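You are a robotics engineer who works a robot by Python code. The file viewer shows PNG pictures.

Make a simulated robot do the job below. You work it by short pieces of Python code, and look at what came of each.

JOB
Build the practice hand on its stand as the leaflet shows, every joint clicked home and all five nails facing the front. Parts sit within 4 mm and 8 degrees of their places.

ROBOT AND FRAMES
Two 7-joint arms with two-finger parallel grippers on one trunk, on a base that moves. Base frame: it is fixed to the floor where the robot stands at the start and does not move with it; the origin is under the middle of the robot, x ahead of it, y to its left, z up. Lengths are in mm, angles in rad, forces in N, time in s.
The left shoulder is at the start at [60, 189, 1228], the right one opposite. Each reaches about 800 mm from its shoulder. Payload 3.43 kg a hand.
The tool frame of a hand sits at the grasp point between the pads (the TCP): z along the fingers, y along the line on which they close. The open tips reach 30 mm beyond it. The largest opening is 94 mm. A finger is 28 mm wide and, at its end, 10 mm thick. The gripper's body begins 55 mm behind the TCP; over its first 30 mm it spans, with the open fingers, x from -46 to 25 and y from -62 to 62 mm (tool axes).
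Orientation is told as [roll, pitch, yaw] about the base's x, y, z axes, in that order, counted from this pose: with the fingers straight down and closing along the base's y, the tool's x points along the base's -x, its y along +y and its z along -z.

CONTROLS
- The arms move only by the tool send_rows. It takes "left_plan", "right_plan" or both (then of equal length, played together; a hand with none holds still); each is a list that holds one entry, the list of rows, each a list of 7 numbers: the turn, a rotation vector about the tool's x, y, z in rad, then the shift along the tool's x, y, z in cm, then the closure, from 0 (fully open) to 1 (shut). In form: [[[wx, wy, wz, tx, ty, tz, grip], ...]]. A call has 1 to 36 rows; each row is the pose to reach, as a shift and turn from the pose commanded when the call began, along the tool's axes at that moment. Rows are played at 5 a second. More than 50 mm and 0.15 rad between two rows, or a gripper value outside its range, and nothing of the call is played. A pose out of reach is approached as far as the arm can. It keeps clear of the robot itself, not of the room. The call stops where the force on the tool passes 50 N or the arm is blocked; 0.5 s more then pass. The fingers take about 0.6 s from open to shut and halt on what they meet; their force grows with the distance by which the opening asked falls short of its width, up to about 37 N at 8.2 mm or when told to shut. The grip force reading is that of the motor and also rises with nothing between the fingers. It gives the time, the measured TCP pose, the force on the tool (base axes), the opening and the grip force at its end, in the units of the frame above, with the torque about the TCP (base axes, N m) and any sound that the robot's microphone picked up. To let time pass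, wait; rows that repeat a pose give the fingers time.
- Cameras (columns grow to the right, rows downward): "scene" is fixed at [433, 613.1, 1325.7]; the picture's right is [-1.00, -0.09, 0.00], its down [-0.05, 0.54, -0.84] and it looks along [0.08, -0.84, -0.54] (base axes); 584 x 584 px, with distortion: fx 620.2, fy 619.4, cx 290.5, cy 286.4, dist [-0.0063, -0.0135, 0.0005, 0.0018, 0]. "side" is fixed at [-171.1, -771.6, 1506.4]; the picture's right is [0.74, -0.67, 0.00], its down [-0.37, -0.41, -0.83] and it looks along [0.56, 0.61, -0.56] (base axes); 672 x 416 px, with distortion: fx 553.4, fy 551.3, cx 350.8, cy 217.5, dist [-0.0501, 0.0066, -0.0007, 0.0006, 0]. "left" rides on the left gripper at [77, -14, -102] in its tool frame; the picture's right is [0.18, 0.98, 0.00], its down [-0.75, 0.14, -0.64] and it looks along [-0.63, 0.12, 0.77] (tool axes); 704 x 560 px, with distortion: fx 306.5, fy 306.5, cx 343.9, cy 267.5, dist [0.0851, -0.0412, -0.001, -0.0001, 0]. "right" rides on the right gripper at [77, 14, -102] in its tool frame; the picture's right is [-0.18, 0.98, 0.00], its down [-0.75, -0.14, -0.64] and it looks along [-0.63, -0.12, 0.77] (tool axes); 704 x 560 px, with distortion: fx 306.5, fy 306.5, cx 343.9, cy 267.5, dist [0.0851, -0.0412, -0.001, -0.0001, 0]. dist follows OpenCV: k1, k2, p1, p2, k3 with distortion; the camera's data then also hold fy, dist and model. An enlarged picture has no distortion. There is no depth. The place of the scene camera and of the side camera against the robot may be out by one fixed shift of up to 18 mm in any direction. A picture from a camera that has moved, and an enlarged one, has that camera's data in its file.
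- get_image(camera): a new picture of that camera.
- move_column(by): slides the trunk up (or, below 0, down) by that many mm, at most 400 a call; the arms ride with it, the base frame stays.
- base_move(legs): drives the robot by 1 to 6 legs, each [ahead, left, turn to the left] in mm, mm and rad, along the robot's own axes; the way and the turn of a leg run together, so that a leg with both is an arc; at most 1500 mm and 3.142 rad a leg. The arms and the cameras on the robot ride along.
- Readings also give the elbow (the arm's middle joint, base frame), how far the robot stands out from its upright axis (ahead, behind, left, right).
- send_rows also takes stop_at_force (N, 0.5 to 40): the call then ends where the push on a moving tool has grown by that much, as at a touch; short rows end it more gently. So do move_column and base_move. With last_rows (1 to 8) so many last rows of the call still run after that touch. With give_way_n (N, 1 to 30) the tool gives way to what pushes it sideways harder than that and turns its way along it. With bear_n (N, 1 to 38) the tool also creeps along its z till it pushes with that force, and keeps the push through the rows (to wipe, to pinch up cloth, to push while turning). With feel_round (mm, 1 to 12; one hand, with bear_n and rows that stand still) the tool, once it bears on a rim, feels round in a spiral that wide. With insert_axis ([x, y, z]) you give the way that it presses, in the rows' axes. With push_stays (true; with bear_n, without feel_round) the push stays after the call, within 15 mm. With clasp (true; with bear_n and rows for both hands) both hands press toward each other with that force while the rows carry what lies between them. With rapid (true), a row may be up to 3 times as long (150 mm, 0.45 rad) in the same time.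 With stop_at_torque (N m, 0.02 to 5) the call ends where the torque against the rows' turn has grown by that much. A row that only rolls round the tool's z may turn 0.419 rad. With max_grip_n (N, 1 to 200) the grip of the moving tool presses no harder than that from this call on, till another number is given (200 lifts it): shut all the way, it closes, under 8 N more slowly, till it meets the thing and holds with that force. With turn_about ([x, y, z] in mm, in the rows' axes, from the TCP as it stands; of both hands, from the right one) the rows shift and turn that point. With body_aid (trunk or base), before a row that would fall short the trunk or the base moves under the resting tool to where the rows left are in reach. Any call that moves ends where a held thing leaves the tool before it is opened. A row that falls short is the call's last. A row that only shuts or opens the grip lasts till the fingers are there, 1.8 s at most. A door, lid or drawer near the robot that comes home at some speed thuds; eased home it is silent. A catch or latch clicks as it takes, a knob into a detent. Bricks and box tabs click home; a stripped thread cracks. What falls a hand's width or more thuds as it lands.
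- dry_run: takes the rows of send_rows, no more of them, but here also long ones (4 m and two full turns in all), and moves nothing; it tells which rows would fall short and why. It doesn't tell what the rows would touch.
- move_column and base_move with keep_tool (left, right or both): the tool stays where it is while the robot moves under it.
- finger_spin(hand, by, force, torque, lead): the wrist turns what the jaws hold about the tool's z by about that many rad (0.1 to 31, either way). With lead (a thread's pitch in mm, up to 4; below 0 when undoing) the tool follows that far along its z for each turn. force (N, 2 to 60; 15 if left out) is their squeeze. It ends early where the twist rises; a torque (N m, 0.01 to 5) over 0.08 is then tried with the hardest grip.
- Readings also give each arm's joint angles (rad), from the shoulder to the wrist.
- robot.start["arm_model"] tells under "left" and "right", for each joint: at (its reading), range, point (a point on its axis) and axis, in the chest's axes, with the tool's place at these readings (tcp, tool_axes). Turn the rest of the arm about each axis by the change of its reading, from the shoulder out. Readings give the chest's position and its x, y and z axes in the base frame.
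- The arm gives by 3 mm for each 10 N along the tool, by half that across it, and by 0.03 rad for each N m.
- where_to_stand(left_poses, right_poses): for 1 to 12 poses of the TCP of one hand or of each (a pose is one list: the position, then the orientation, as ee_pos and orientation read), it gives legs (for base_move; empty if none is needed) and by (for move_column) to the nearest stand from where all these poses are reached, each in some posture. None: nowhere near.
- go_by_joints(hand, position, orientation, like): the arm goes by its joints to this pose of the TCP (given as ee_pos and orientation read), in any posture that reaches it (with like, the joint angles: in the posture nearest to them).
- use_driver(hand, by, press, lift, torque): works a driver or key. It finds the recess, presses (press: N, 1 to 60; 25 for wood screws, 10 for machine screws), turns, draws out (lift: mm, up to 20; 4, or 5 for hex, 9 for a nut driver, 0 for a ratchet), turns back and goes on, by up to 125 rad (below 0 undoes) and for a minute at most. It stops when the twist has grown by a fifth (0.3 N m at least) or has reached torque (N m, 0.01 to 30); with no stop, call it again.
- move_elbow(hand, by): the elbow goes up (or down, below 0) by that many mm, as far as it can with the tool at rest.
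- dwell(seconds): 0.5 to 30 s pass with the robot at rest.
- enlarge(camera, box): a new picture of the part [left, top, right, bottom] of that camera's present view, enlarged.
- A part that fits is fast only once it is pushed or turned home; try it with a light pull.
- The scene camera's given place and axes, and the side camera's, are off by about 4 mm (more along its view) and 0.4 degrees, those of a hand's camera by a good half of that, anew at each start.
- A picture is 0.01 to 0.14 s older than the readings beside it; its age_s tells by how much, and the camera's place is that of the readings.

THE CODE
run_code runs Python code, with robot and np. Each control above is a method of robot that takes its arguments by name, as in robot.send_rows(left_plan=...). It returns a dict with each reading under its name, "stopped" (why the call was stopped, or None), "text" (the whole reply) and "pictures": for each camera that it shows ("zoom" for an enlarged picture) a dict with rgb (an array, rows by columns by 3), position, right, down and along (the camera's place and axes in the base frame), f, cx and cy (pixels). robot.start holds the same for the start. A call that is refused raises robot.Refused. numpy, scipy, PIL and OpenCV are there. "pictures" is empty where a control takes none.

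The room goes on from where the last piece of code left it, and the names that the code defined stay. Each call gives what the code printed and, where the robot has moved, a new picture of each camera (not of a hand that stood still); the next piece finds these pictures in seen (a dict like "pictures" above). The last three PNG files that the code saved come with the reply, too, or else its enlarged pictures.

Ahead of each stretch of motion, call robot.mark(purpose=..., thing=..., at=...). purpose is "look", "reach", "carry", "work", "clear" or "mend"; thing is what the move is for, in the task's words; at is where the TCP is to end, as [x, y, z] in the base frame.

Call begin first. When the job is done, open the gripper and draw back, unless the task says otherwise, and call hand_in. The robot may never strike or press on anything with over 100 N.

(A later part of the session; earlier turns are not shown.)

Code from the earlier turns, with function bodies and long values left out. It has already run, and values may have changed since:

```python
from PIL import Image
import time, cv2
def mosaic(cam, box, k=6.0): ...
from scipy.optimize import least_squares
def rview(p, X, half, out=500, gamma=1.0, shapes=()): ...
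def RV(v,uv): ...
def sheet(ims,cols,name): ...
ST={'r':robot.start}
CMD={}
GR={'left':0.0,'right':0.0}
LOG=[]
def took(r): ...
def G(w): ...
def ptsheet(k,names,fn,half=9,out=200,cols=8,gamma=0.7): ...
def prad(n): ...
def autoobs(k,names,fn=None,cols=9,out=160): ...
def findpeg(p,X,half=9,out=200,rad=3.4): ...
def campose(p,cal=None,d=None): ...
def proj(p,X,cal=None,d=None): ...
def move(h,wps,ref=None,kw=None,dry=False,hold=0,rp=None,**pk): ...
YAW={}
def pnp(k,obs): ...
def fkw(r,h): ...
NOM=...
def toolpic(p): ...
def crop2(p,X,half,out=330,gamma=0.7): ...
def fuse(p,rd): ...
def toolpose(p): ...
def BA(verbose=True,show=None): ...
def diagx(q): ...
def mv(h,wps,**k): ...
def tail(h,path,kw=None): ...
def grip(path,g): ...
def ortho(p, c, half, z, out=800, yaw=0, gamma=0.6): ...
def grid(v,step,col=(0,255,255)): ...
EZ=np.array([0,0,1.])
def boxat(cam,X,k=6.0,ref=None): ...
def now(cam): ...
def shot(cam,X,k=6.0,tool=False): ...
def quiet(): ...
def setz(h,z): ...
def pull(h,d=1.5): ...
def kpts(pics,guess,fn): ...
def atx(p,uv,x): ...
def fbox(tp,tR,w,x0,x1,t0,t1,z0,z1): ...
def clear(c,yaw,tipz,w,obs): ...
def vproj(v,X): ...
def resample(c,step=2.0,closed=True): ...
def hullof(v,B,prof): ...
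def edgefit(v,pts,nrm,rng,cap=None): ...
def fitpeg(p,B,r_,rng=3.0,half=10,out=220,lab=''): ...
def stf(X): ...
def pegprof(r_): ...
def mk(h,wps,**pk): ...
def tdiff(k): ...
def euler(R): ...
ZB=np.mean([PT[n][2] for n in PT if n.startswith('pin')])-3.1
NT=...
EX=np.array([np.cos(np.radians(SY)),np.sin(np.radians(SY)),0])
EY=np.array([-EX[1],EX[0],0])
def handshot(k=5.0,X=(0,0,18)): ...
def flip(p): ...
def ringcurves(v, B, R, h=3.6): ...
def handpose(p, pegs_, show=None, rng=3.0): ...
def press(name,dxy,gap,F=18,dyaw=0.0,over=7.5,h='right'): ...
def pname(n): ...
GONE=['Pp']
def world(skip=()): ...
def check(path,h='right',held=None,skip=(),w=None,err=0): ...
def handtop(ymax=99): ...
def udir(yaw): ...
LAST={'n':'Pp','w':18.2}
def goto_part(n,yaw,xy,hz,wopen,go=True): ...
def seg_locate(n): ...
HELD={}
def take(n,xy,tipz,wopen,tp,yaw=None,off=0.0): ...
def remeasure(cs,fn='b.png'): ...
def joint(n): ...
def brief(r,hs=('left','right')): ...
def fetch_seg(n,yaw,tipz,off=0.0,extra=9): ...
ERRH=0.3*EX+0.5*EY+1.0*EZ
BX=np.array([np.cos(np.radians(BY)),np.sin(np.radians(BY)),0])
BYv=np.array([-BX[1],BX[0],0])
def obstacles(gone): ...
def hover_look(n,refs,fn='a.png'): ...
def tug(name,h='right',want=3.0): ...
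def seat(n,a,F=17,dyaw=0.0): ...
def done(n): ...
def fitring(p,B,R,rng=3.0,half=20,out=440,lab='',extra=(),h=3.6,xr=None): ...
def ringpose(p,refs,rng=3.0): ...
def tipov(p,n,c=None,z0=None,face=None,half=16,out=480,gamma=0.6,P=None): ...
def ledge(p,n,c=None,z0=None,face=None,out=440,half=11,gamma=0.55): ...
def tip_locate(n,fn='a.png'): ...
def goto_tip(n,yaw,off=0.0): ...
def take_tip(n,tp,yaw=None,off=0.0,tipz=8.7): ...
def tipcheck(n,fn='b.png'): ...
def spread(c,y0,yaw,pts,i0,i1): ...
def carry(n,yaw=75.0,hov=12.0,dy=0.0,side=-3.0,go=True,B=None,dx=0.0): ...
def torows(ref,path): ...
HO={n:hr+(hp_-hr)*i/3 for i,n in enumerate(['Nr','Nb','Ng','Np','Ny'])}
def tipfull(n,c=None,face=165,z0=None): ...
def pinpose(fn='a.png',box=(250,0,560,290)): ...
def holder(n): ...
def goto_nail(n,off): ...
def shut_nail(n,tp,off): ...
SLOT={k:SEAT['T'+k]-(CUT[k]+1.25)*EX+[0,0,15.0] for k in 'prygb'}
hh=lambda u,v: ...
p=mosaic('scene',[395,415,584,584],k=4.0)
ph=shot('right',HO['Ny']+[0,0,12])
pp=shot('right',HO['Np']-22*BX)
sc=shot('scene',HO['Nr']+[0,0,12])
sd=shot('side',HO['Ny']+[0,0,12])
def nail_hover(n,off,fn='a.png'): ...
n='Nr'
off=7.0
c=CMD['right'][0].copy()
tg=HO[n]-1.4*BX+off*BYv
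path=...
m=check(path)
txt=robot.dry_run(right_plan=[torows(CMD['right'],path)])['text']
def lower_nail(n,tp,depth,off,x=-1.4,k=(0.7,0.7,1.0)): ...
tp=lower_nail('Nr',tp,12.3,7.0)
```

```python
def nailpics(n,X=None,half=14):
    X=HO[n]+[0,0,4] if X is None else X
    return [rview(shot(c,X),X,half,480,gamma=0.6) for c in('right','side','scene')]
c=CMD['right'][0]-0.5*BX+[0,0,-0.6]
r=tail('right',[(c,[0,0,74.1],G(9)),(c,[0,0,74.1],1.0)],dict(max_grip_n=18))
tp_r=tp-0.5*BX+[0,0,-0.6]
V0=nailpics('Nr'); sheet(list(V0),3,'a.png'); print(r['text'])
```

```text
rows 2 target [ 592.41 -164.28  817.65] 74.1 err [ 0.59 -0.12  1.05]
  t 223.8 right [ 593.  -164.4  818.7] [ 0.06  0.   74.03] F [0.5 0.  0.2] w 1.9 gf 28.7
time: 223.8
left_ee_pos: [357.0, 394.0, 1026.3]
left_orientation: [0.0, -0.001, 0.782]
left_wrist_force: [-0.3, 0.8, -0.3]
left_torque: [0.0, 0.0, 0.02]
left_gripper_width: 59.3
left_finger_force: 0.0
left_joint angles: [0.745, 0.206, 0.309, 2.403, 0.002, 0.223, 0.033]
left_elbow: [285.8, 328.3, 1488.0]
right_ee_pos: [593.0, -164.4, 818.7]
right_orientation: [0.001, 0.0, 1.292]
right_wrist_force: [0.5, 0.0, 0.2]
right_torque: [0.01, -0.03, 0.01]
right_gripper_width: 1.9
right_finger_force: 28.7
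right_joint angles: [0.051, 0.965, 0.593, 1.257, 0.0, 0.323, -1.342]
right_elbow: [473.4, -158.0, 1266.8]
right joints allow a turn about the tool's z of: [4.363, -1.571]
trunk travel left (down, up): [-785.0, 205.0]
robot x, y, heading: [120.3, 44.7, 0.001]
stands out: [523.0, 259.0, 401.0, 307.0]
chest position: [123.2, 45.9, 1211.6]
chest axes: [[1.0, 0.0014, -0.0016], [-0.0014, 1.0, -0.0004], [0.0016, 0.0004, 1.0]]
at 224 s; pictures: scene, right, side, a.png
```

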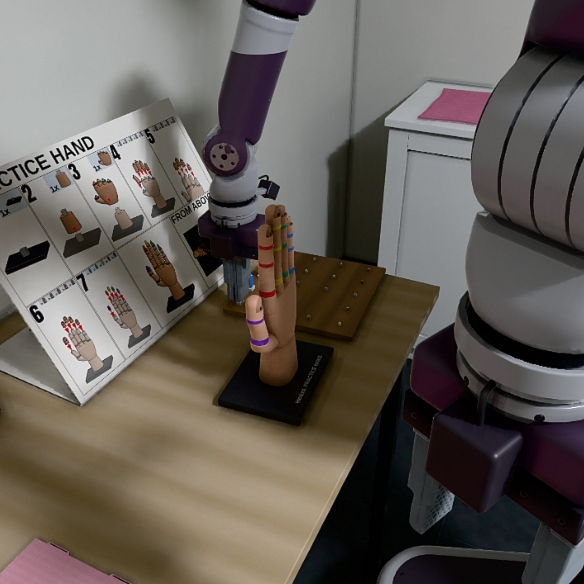

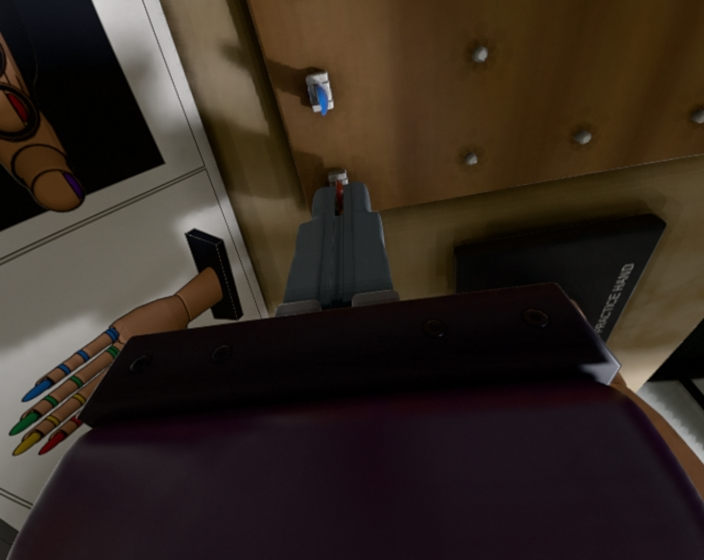

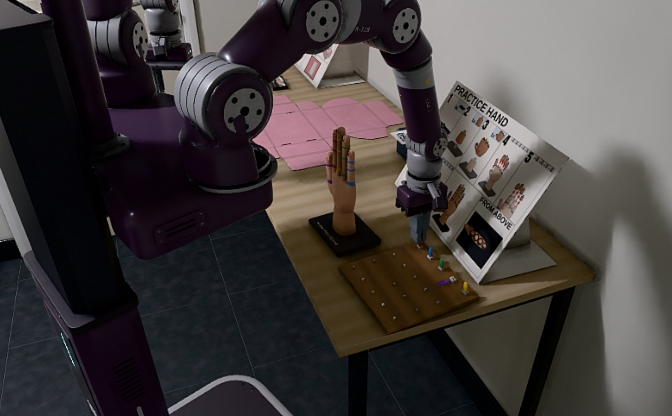

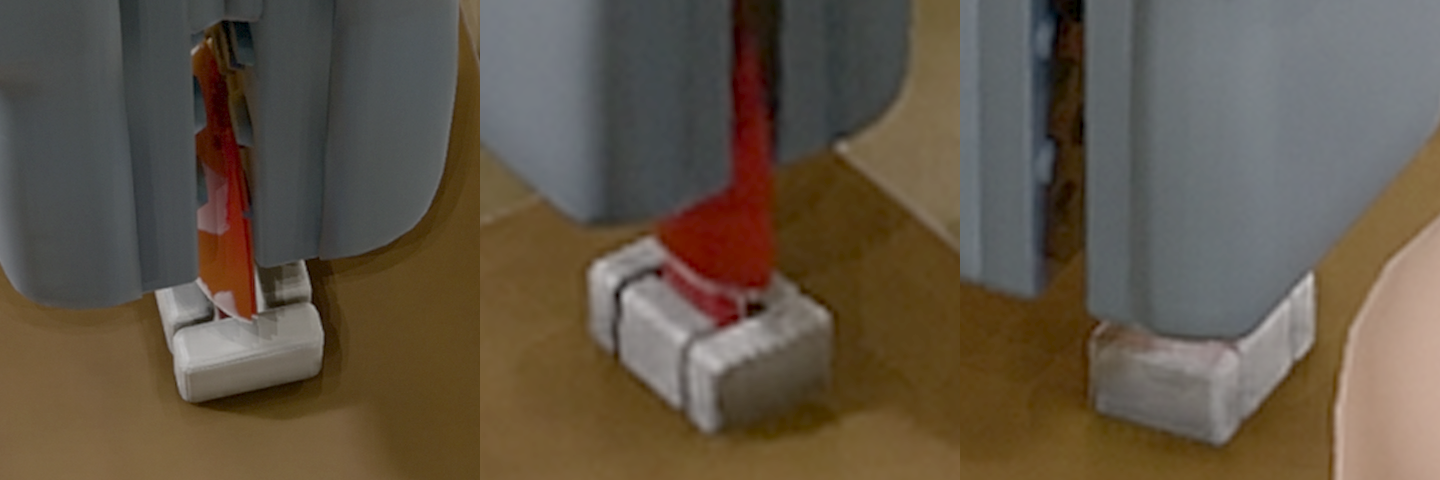

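```python
robot.mark(purpose='carry',thing=pname('Nr'),at=[float(x) for x in SLOT['r']+7*EY+[0,0,42.6]])
c=CMD['right'][0]+[0,0,2.5]
r=tail('right',[(c-[0,0,1.2],[0,0,74.1],1.0),(c,[0,0,74.1],1.0),(c,[0,0,74.1],1.0)])
def tv(X,half=10,out=480,h='right'):
    p=shot(h,X,tool=True); return p
V1=nailpics('Nr'); sheet(list(V0)+list(V1),3,'a.png')
```

```text
rows 3 target [ 592.41 -164.28  820.15] 74.1 err [1.09 0.68 1.55]
  t 224.5 right [ 593.5 -163.6  821.7] [-0.06  0.06 74.03] F [ 1.8  0.  -0.6] w 1.9 gf 19.0
at 225 s; pictures: scene, side, a.png
```

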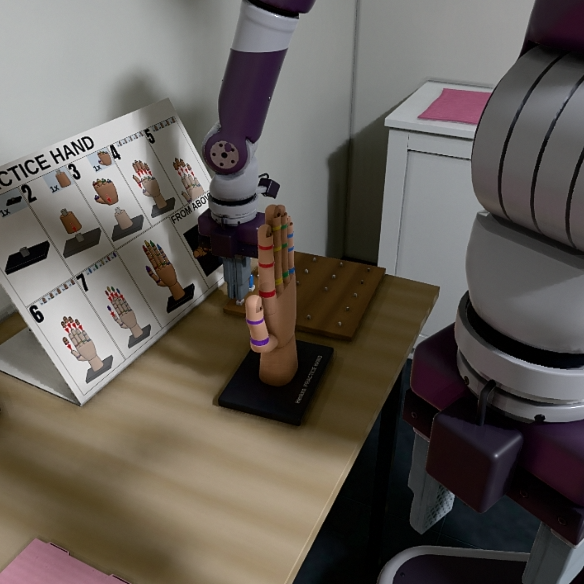

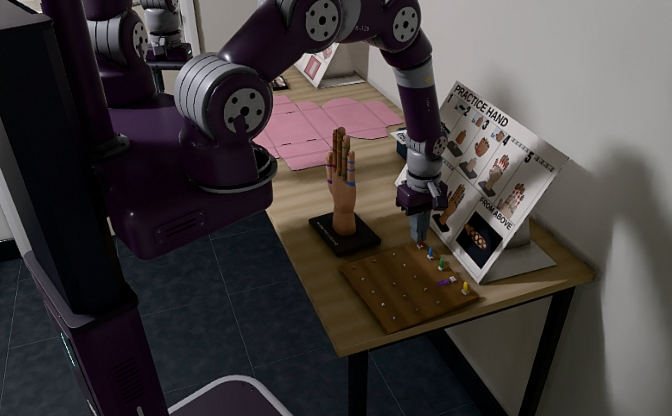

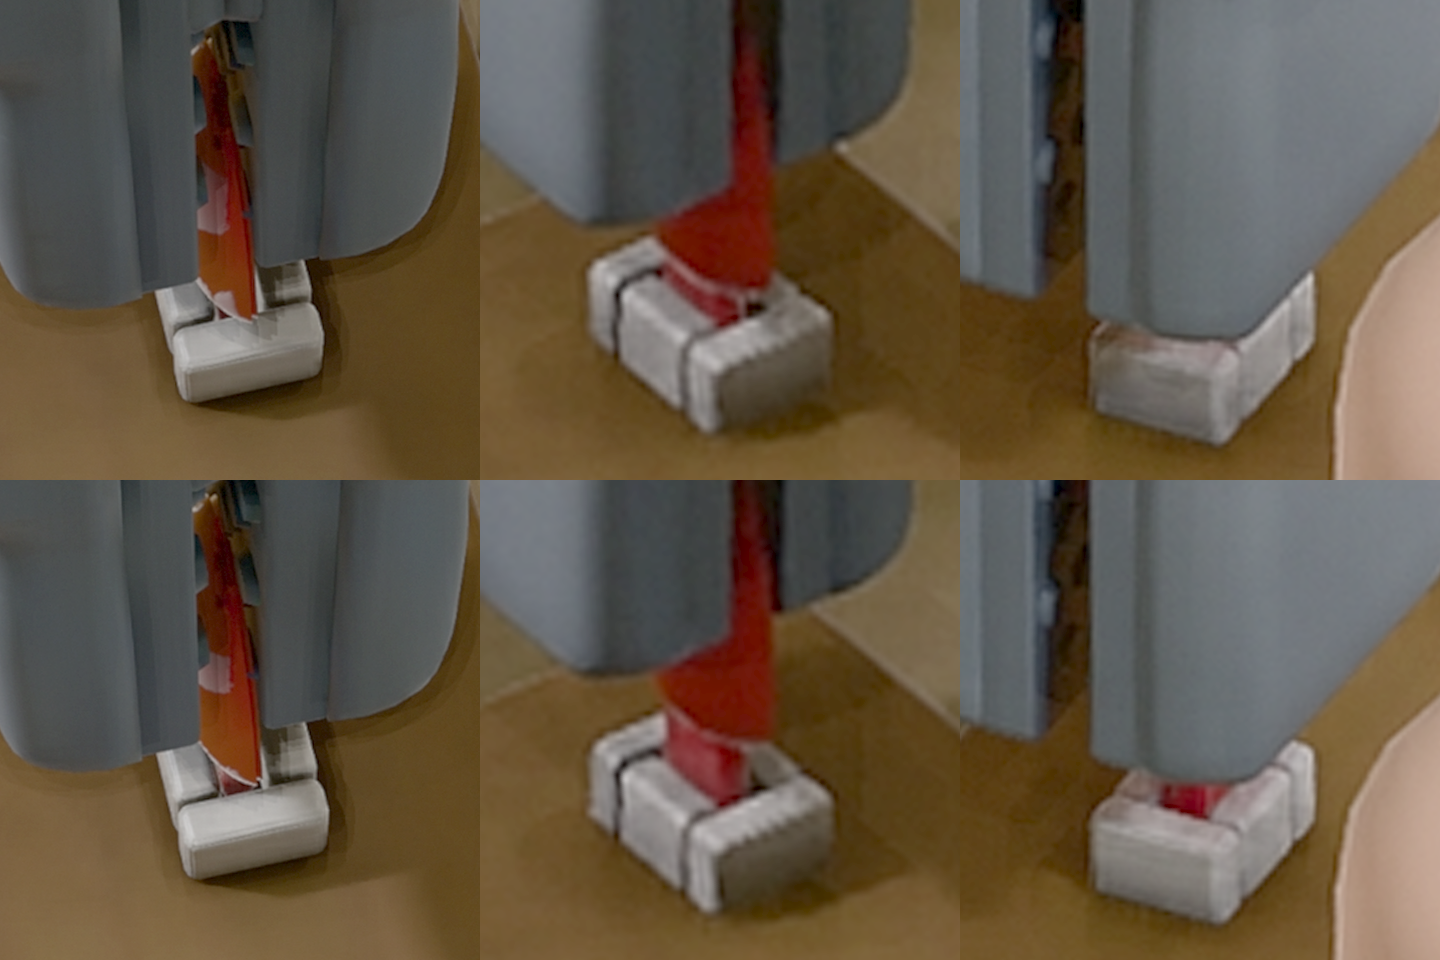

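```python
def camwin(p,u0,v0,half,out=480,gamma=0.6):
    # window in normalised camera coordinates
    s=2*half/out*p['f']; M=np.array([[s,0,p['cx']+(u0-half)*p['f']],[0,s,p['cy']+(v0-half)*p['f']]])
    im=cv2.warpAffine(p['rgb'],M,(out,out),flags=cv2.INTER_CUBIC|cv2.WARP_INVERSE_MAP); return (((im/255.)**gamma)*255).astype(np.uint8)
u0,v0=(339-343.9)/306.5,(196-267.5)/306.5
A=camwin(V0[0]['p'],u0,v0,0.07,640); B=camwin(V1[0]['p'],u0,v0,0.07,640)
sheet([A,B],2,'a.png'); print(V0[0]['p']['f'])
print(NOM)
```

```text
1851.8
{'left': {'position': array([  77.,  -14., -102.]), 'right': [0.184, 0.983, 0], 'down': [-0.755, 0.141, -0.641], 'along': [-0.63, 0.118, 0.768]}, 'right': {'position': array([  77.,   14., -102.]), 'right': [-0.184, 0.983, 0], 'down': [-0.755, -0.141, -0.641], 'along': [-0.63, -0.118, 0.768]}}
at 225 s; pictures: a.png
```

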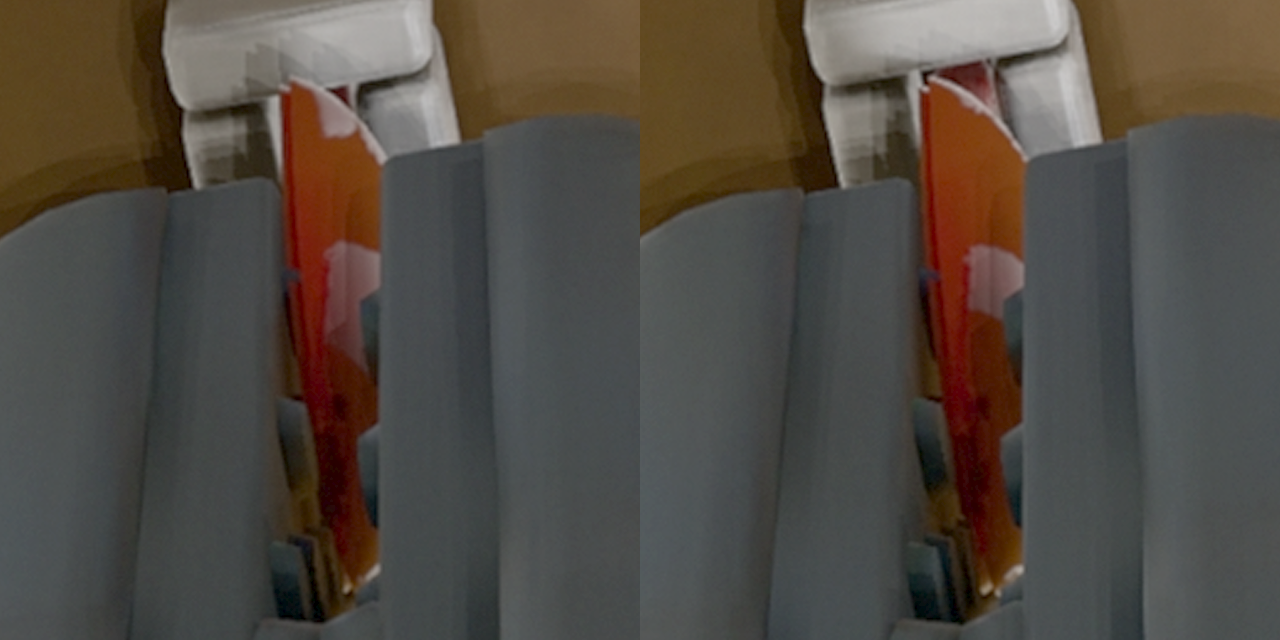

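```python
r=took(robot.dwell(seconds=2.0)); brief(r,('right',))
V2=nailpics('Nr'); C=camwin(V2[0]['p'],u0,v0,0.07,640)
sheet([B,C],2,'a.png'); sheet(list(V1)+list(V2),3,'b.png')
```

```text
t 226.5 right [ 593.5 -163.7  821.8] [ 0.06  0.06 74.03] F [0.5 0.1 0.3] w 1.9 gf 18.9
at 227 s; pictures: scene, side, a.png, b.png
```

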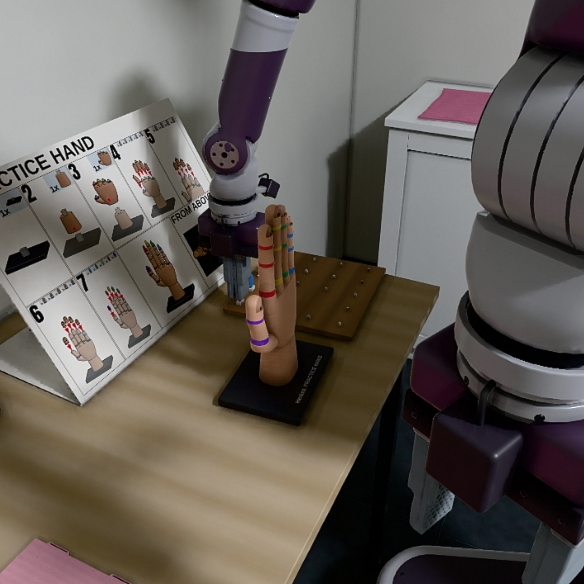

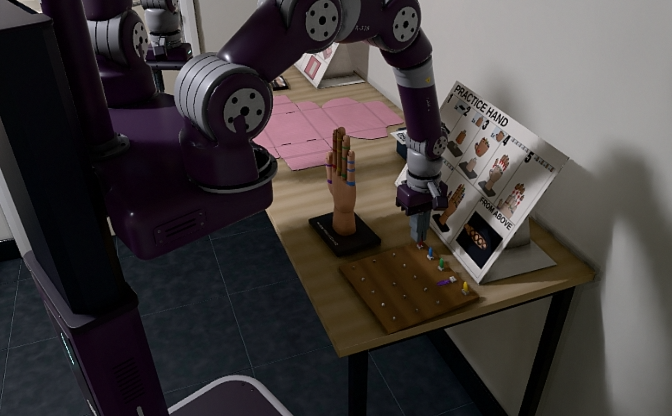

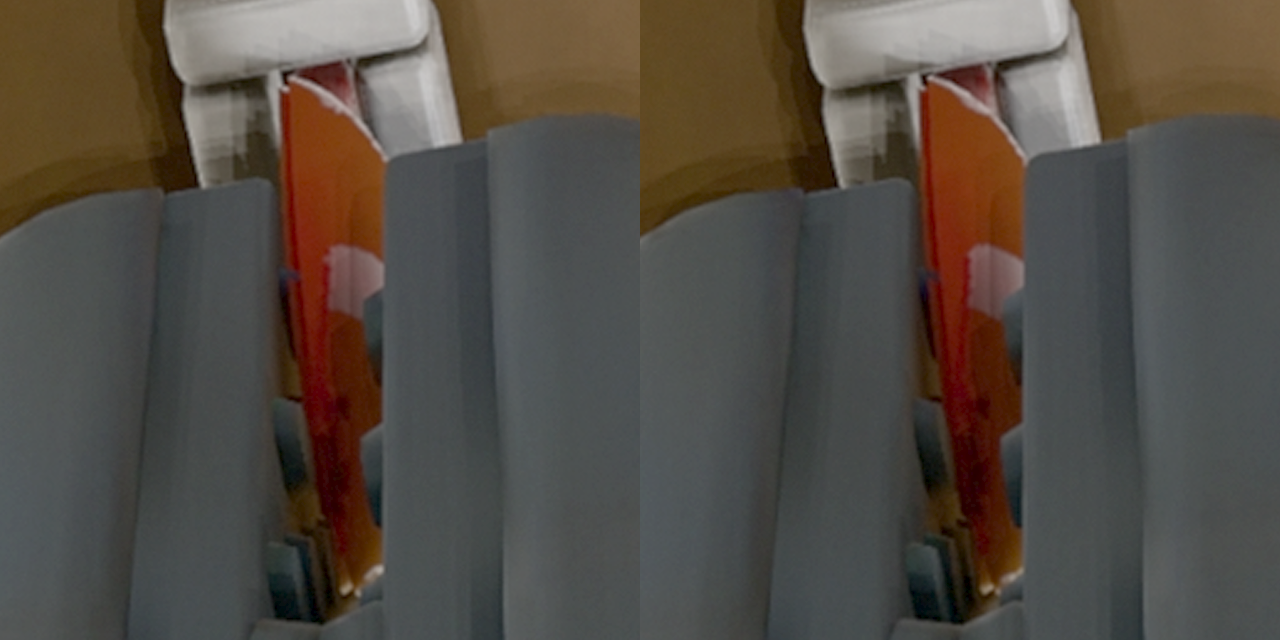

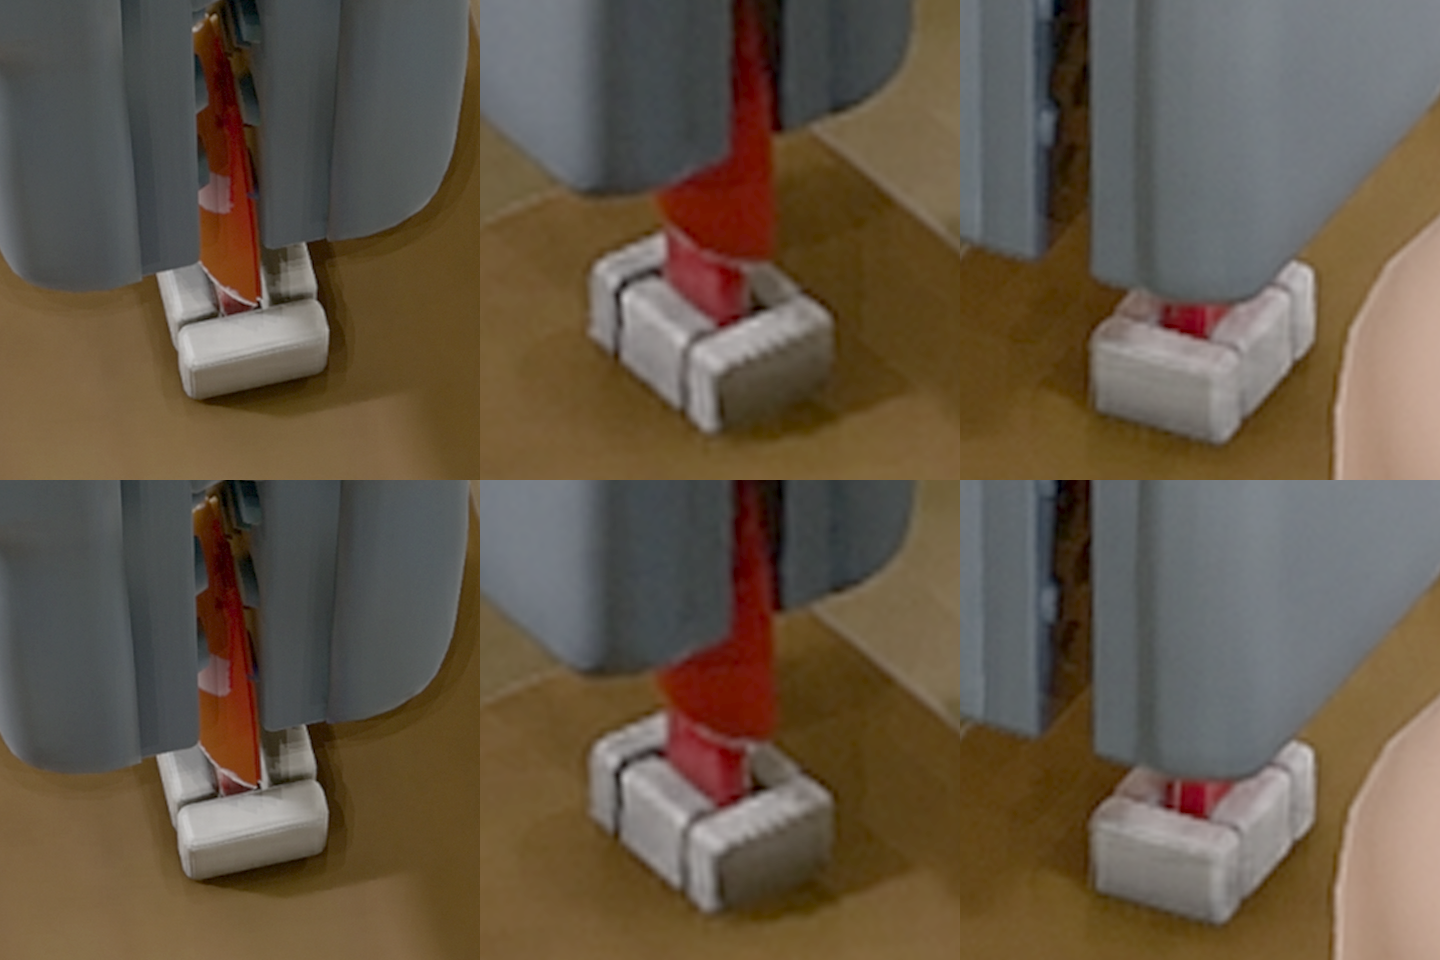

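```python
GONE.append('Nr'); HELD.clear(); HELD.update(n='Nr',off=7.4,dz=48.2,dxt=-1.0); LAST.update(n='Nr',w=1.9)
def carry_nail(n,hov=3.5,dxf=-2.0,go=True,side=0.0):
    k=n[1]; B=SLOT[k]; c=CMD['right'][0].copy(); y0=YAW['right']; yaw=75.0
    tg=B+HELD['off']*EY+(HELD['dxt']+dxf)*EX+[0,0,HELD['dz']+hov]-ERRH; yB=stf(B)[1]
    zt=max(handtop(yB+12)+HELD['dz']+12-ERRH[2],tg[2]+25)
    z1=ZB+34+HELD['dz']+25; ap=tg+side*EY-1.0*EX; f=np.clip((-75-stf(c)[1])/(yB-stf(c)[1]),0.3,0.8); midp=c+(ap-c)*f
    pts=[c+[0,0,9],[c[0],c[1],z1],[midp[0],midp[1],max(z1,zt-(25 if k=='b' else 8))],[ap[0],ap[1],zt+5],ap+[0,0,14],tg]
    ys=[y0,y0,yaw,yaw,yaw,yaw]; sp=[30,200,200,200,100,45]
    path=mk('right',[(q,y,None,s) for q,y,s in zip(pts,ys,sp)],blend=[3,35,45,15,5],v=200)
    m=check(path,w=2.5); m2=check(path[:-3],held=(HELD['off'],5.5,HELD['dz']),w=2.5,skip=['T'+k])
    txt=robot.dry_run(right_plan=[torows(CMD['right'],path[:36])])['text']
    print([tuple(np.round(stf(q[0]),0)) for q in path])
    if not go or min(m,m2)<1.5 or 'every row' not in txt or len(path)>36: print('NOT RUN',m,txt,len(path)); return False
    robot.mark(purpose='carry',thing=pname(n),at=[float(x) for x in tg+ERRH-[0,0,hov+6]-dxf*EX])
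    tail('right',path); return True
print(stf(SLOT['r']))
carry_nail('Nr',go=False,side=1.5)
```

```text
[ -5.02  33.09 993.94]
clearance {'tip': (6.3, 'Ty', 17), 'fing': (24.4, 'Ty', 17), 'body': (43.0, 'Tb', 6), 'cam': (89.9, 'Nb', 0)}
clearance {'tip': (26.3, 'Nb', 0), 'fing': (30.7, 'Nb', 0), 'body': (43.0, 'Tb', 6), 'cam': (89.9, 'Nb', 0), 'held': (12.2, 'Ty', 14)}
[(np.float64(114.0), np.float64(-127.0), np.float64(825.0)), (np.float64(114.0), np.float64(-127.0), np.float64(833.0)), (np.float64(114.0), np.float64(-127.0), np.float64(851.0)), (np.float64(112.0), np.float64(-125.0), np.float64(878.0)), (np.float64(108.0), np.float64(-120.0), np.float64(903.0)), (np.float64(102.0), np.float64(-111.0), np.float64(933.0)), (np.float64(95.0), np.float64(-101.0), np.float64(970.0)), (np.float64(87.0), np.float64(-90.0), np.float64(1006.0)), (np.float64(80.0), np.float64(-81.0), np.float64(1037.0)), (np.float64(69.0), np.float64(-66.0), np.float64(1061.0)), (np.float64(53.0), np.float64(-44.0), np.float64(1073.0)), (np.float64(33.0), np.float64(-16.0), np.float64(1077.0)), (np.float64(12.0), np.float64(12.0), np.float64(1080.0)), (np.float64(-1.0), np.float64(30.0), np.float64(1082.0)), (np.float64(-9.0), np.float64(41.0), np.float64(1074.0)), (np.float64(-9.0), np.float64(41.0), np.float64(1061.0)), (np.float64(-9.0), np.float64(41.0), np.float64(1051.0)), (np.float64(-8.0), np.float64(40.0), np.float64(1045.0))]
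NOT RUN 6.3 every row is in reach 18
at 227 s; pictures: scene, side
```

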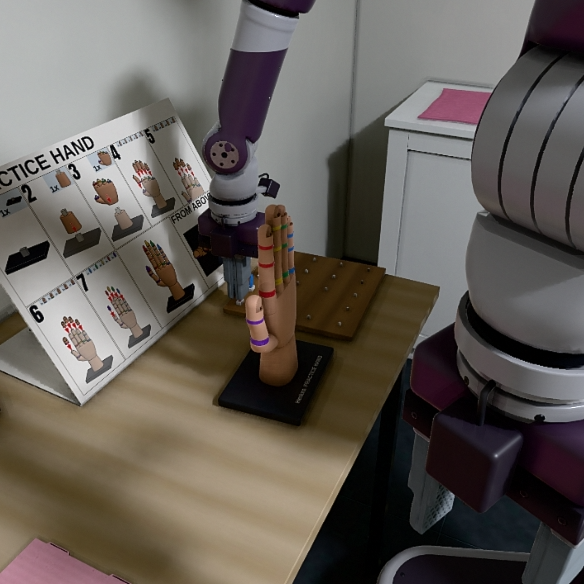

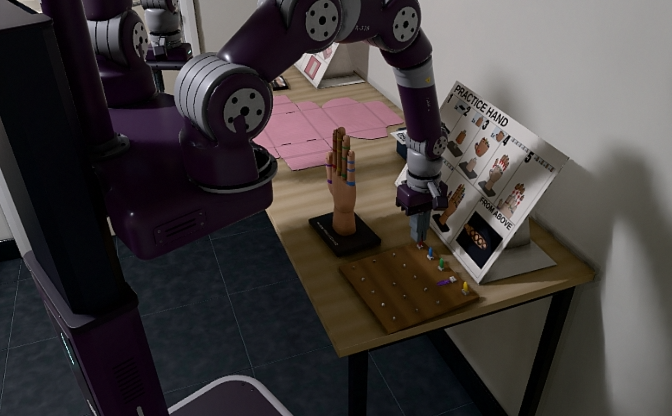

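```python
def slotshape(k,dz=0,a=3.275,b=1.25):
    c=SLOT[k]+[0,0,dz]; return np.array([c+sx*b*EX+sy*a*EY for sx,sy in((1,1),(1,-1),(-1,-1),(-1,1),(1,1))])
def slotviews(k,half=12,zc=4,shapes=True,cams=('right','side','scene'),out=480):
    X=SLOT[k]+[0,0,zc]; return [rview(shot(c,X),X,half,out,gamma=0.6,shapes=[slotshape(k)] if shapes else ()) for c in cams]
if carry_nail('Nr',side=1.5):
    W=slotviews('r',shapes=False,out=500); W2=[rview(v['p'],SLOT['r']+[0,0,4],12,500,gamma=0.6,shapes=[slotshape('r')]) for v in W]
    sheet(W+W2,3,'a.png')
```

```text
clearance {'tip': (6.3, 'Ty', 17), 'fing': (24.4, 'Ty', 17), 'body': (43.0, 'Tb', 6), 'cam': (89.9, 'Nb', 0)}
clearance {'tip': (26.3, 'Nb', 0), 'fing': (30.7, 'Nb', 0), 'body': (43.0, 'Tb', 6), 'cam': (89.9, 'Nb', 0), 'held': (12.2, 'Ty', 14)}
[(np.float64(114.0), np.float64(-127.0), np.float64(825.0)), (np.float64(114.0), np.float64(-127.0), np.float64(833.0)), (np.float64(114.0), np.float64(-127.0), np.float64(851.0)), (np.float64(112.0), np.float64(-125.0), np.float64(878.0)), (np.float64(108.0), np.float64(-120.0), np.float64(903.0)), (np.float64(102.0), np.float64(-111.0), np.float64(933.0)), (np.float64(95.0), np.float64(-101.0), np.float64(970.0)), (np.float64(87.0), np.float64(-90.0), np.float64(1006.0)), (np.float64(80.0), np.float64(-81.0), np.float64(1037.0)), (np.float64(69.0), np.float64(-66.0), np.float64(1061.0)), (np.float64(53.0), np.float64(-44.0), np.float64(1073.0)), (np.float64(33.0), np.float64(-16.0), np.float64(1077.0)), (np.float64(12.0), np.float64(12.0), np.float64(1080.0)), (np.float64(-1.0), np.float64(30.0), np.float64(1082.0)), (np.float64(-9.0), np.float64(41.0), np.float64(1074.0)), (np.float64(-9.0), np.float64(41.0), np.float64(1061.0)), (np.float64(-9.0), np.float64(41.0), np.float64(1051.0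)), (np.float64(-8.0), np.float64(40.0), np.float64(1045.0))]
rows 18 target [ 517.54   28.73 1044.64] 75.0 err [-2.34 -0.53  1.76]
  t 231.3 right [ 515.2   28.2 1046.4] [-0.06  0.06 75.06] F [ 0.5 -0.1 -0.1] w 1.9 gf 19.1
at 231 s; pictures: scene, right, side, a.png
```

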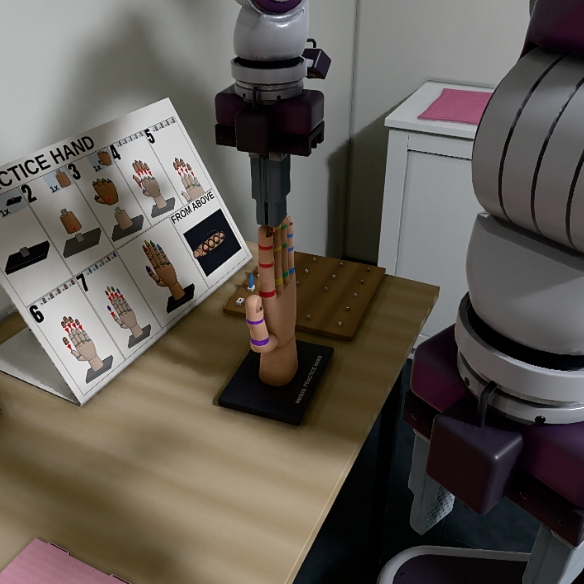

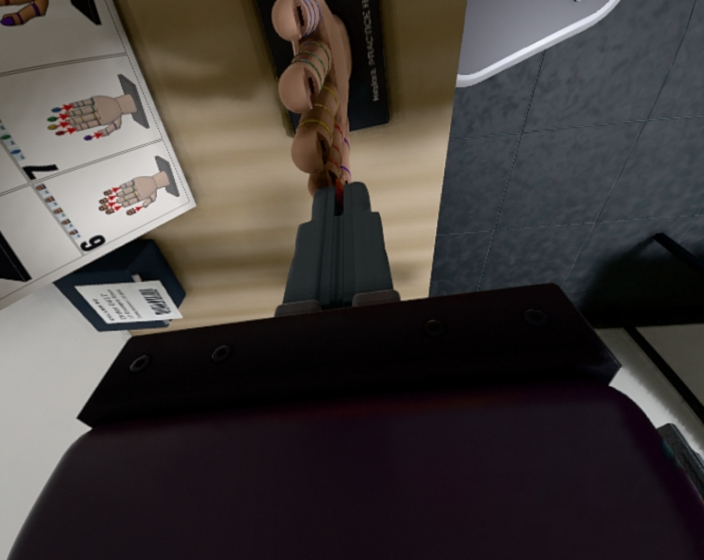

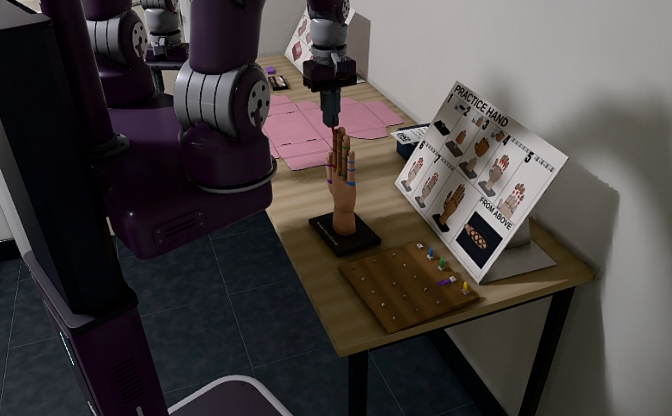

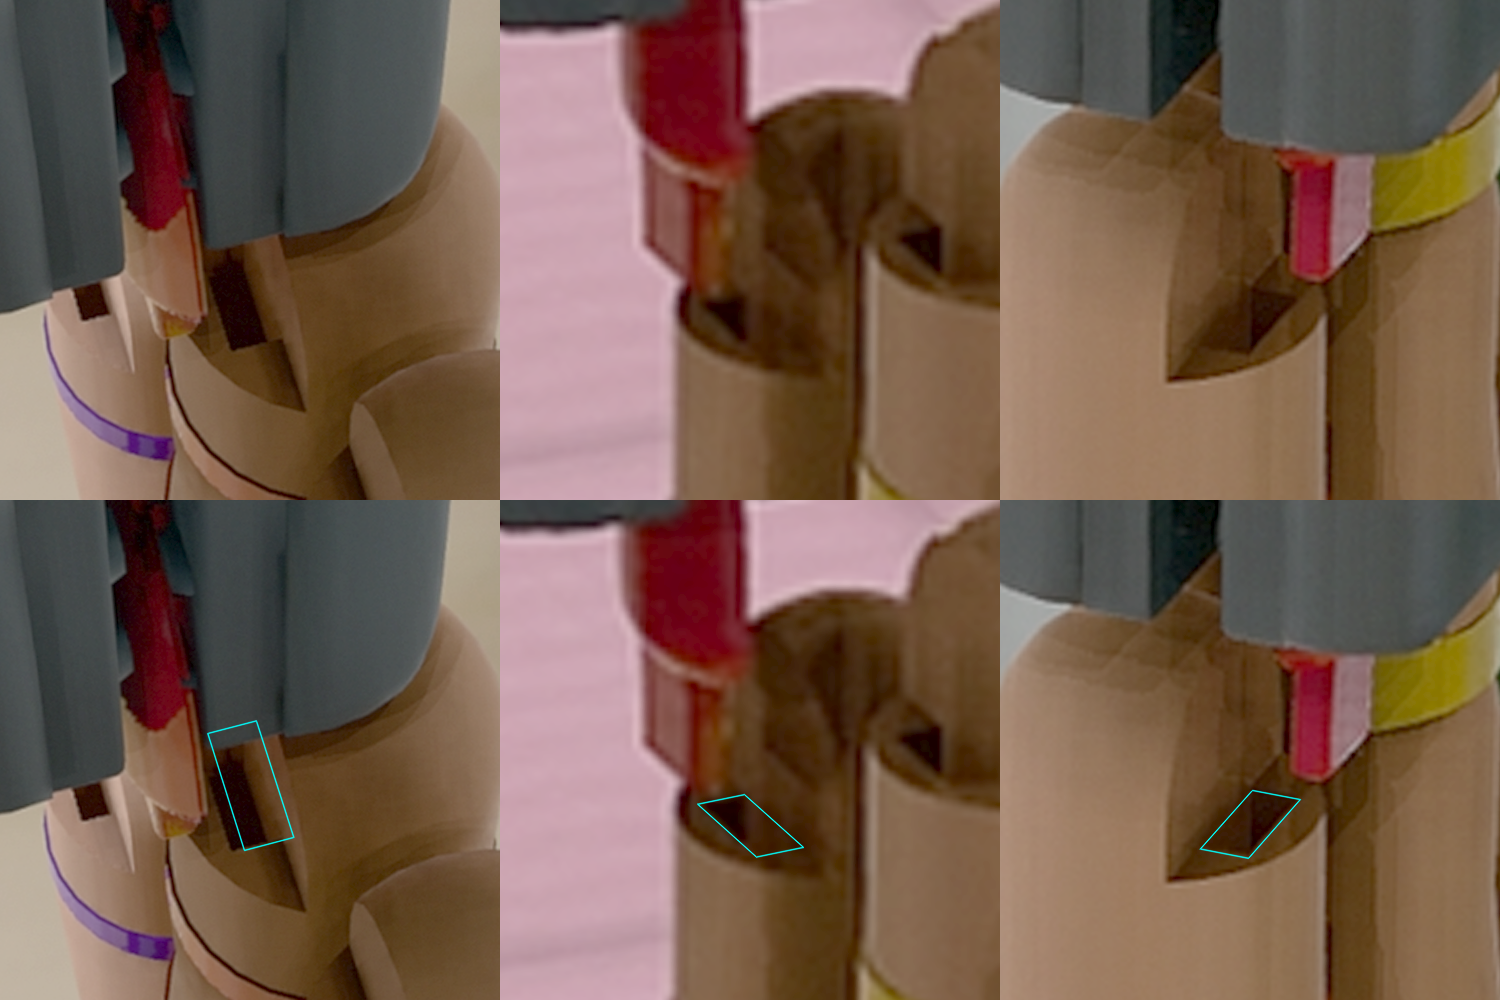

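```python
SF=np.array([EX,EY,EZ])
def tabshape(k,o,a=3.0,b=1.0,L=6.0,tilt=(0,0)):
    c=SLOT[k]+np.asarray(o)@SF; up=EZ+np.tan(np.radians(tilt[0]))*EX+np.tan(np.radians(tilt[1]))*EY
    bot=[c+sx*b*EX+sy*a*EY for sx,sy in((1,1),(1,-1),(-1,-1),(-1,1),(1,1))]
    return [np.array(bot)]+[np.array([q,q+L*up]) for q in bot[:4]]
def fittab(k,obs,a=None,b=None):
    # obs: (view, (u,v), sx, sy) bottom corners
    def f(x):
        A_=a or x[3]; B_=b or x[4]; res=[]
        for v,uv,sx,sy in obs:
            p,q=RV(v,uv); X=SLOT[k]+x[:3]@SF+sx*B_*EX+sy*A_*EY; C_,_=campose(p)
            res+=list((proj(p,X)-q)/p['f']*np.linalg.norm(X-C_))
        return np.r_[res,0.01*(x[3]-3),0.01*(x[4]-1)]
    s=least_squares(f,[0,0,3,3,1]); print('tab',s.x,'res',s.fun[:-2]); return s.x
x=fittab('r',[(W[1],(145,243),-1,1),(W[1],(192,290),-1,-1),(W[1],(230,282),1,-1),(W[2],(328,284),-1,1),(W[2],(372,235),-1,-1),(W[2],(291,275),1,1)])
X=SLOT['r']+x[:3]@SF+[0,0,3]
Z=[rview(v['p'],X,8,500,gamma=0.6) for v in W]; Z2=[rview(v['p'],X,8,500,gamma=0.6,shapes=tabshape('r',x[:3],x[3],x[4])+[slotshape('r')]) for v in W]
sheet(Z+Z2,3,'a.png'); print('tool reading rel slot',(np.array(ST['r']['right_ee_pos'])-SLOT['r'])@SF.T)
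```

```text
tab [-3.81 -0.69  4.27  2.76  0.97] res [-0.17  0.19 -0.05  0.06 -0.11  0.08 -0.09 -0.14 -0.13 -0.15 -0.12 -0.05]
tool reading rel slot [-5.42  5.78 52.46]
at 231 s; pictures: a.png
```

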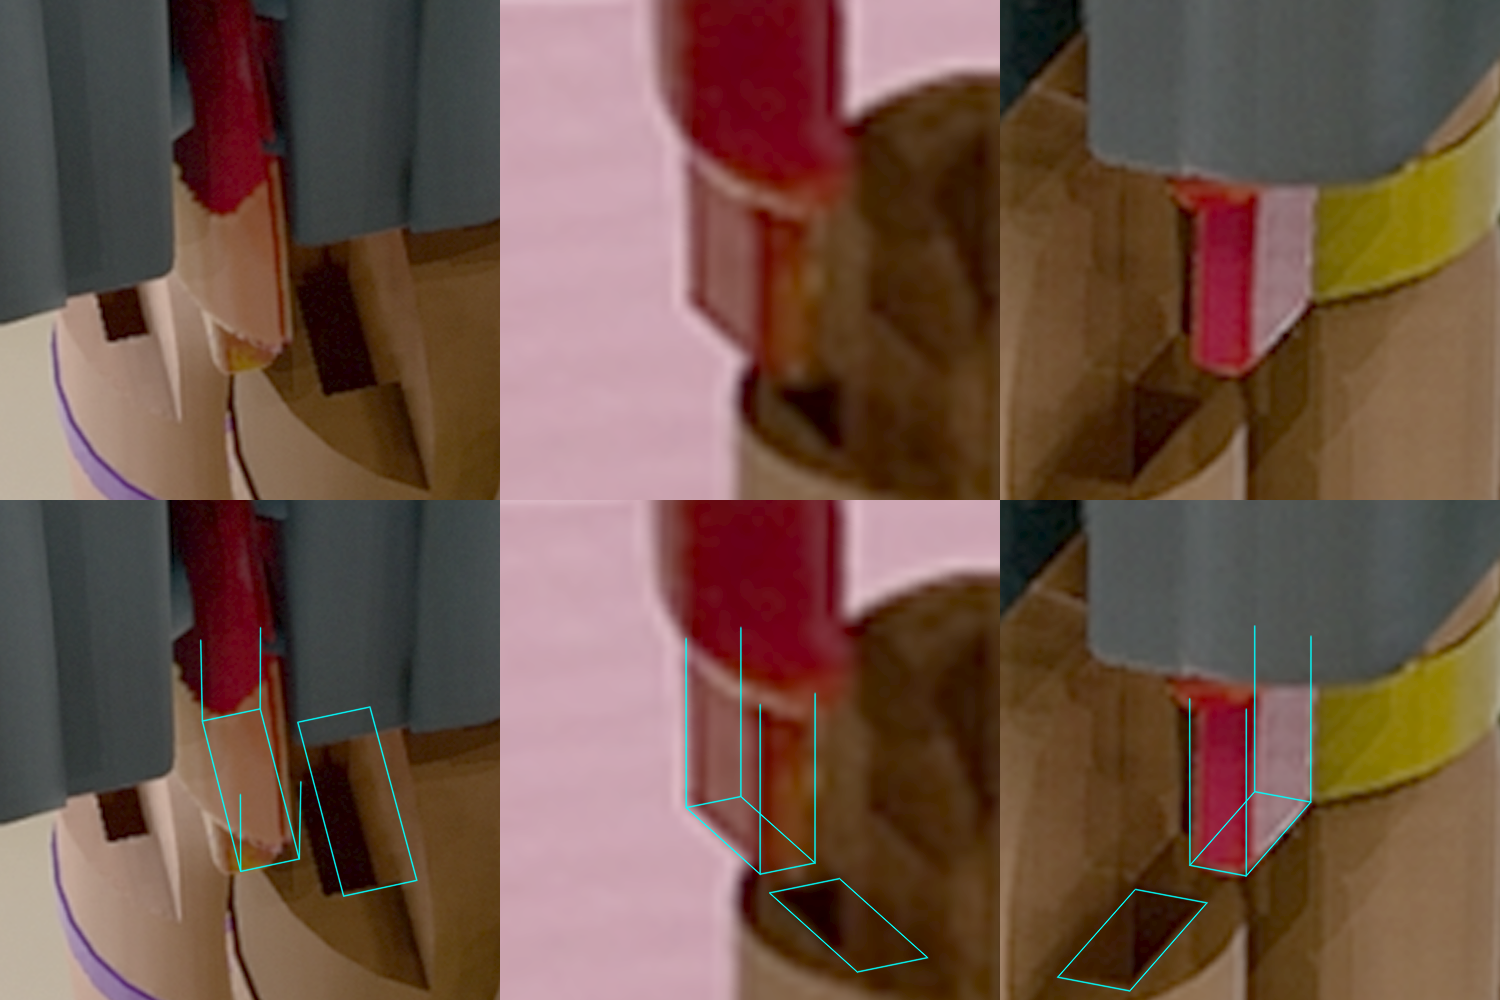

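```python
def shift(d,h='right',v=20,kw=None,dyaw=0.0):
    c=CMD[h][0]+np.asarray(d,float)@SF
    return tail(h,mk(h,[(c,YAW[h]+dyaw,GR[h],v)]),kw)
def tabcheck(k,o,a=2.85,b=1.0,cams=('right','side','scene'),half=8):
    X=SLOT[k]+[0,0,2.5]; ps=[shot(c,X) for c in cams]
    Z=[rview(p,X,half,500,gamma=0.6) for p in ps]; Z2=[rview(p,X,half,500,gamma=0.6,shapes=tabshape(k,o,a,b)+[slotshape(k)]) for p in ps]
    sheet(Z+Z2,len(cams),'a.png'); return Z
shift([3.7,0.7,-3.0]); Z=tabcheck('r',[-0.1,0,1.27])
```

```text
rows 2 target [ 521.29   28.45 1041.64] 75.0 err [-1.89  0.65  1.16]
  t 232.2 right [ 519.4   29.1 1042.8] [-0.06  0.06 75.06] F [-0.1  1.   0.5] w 1.9 gf 18.8
at 232 s; pictures: scene, right, side, a.png
```

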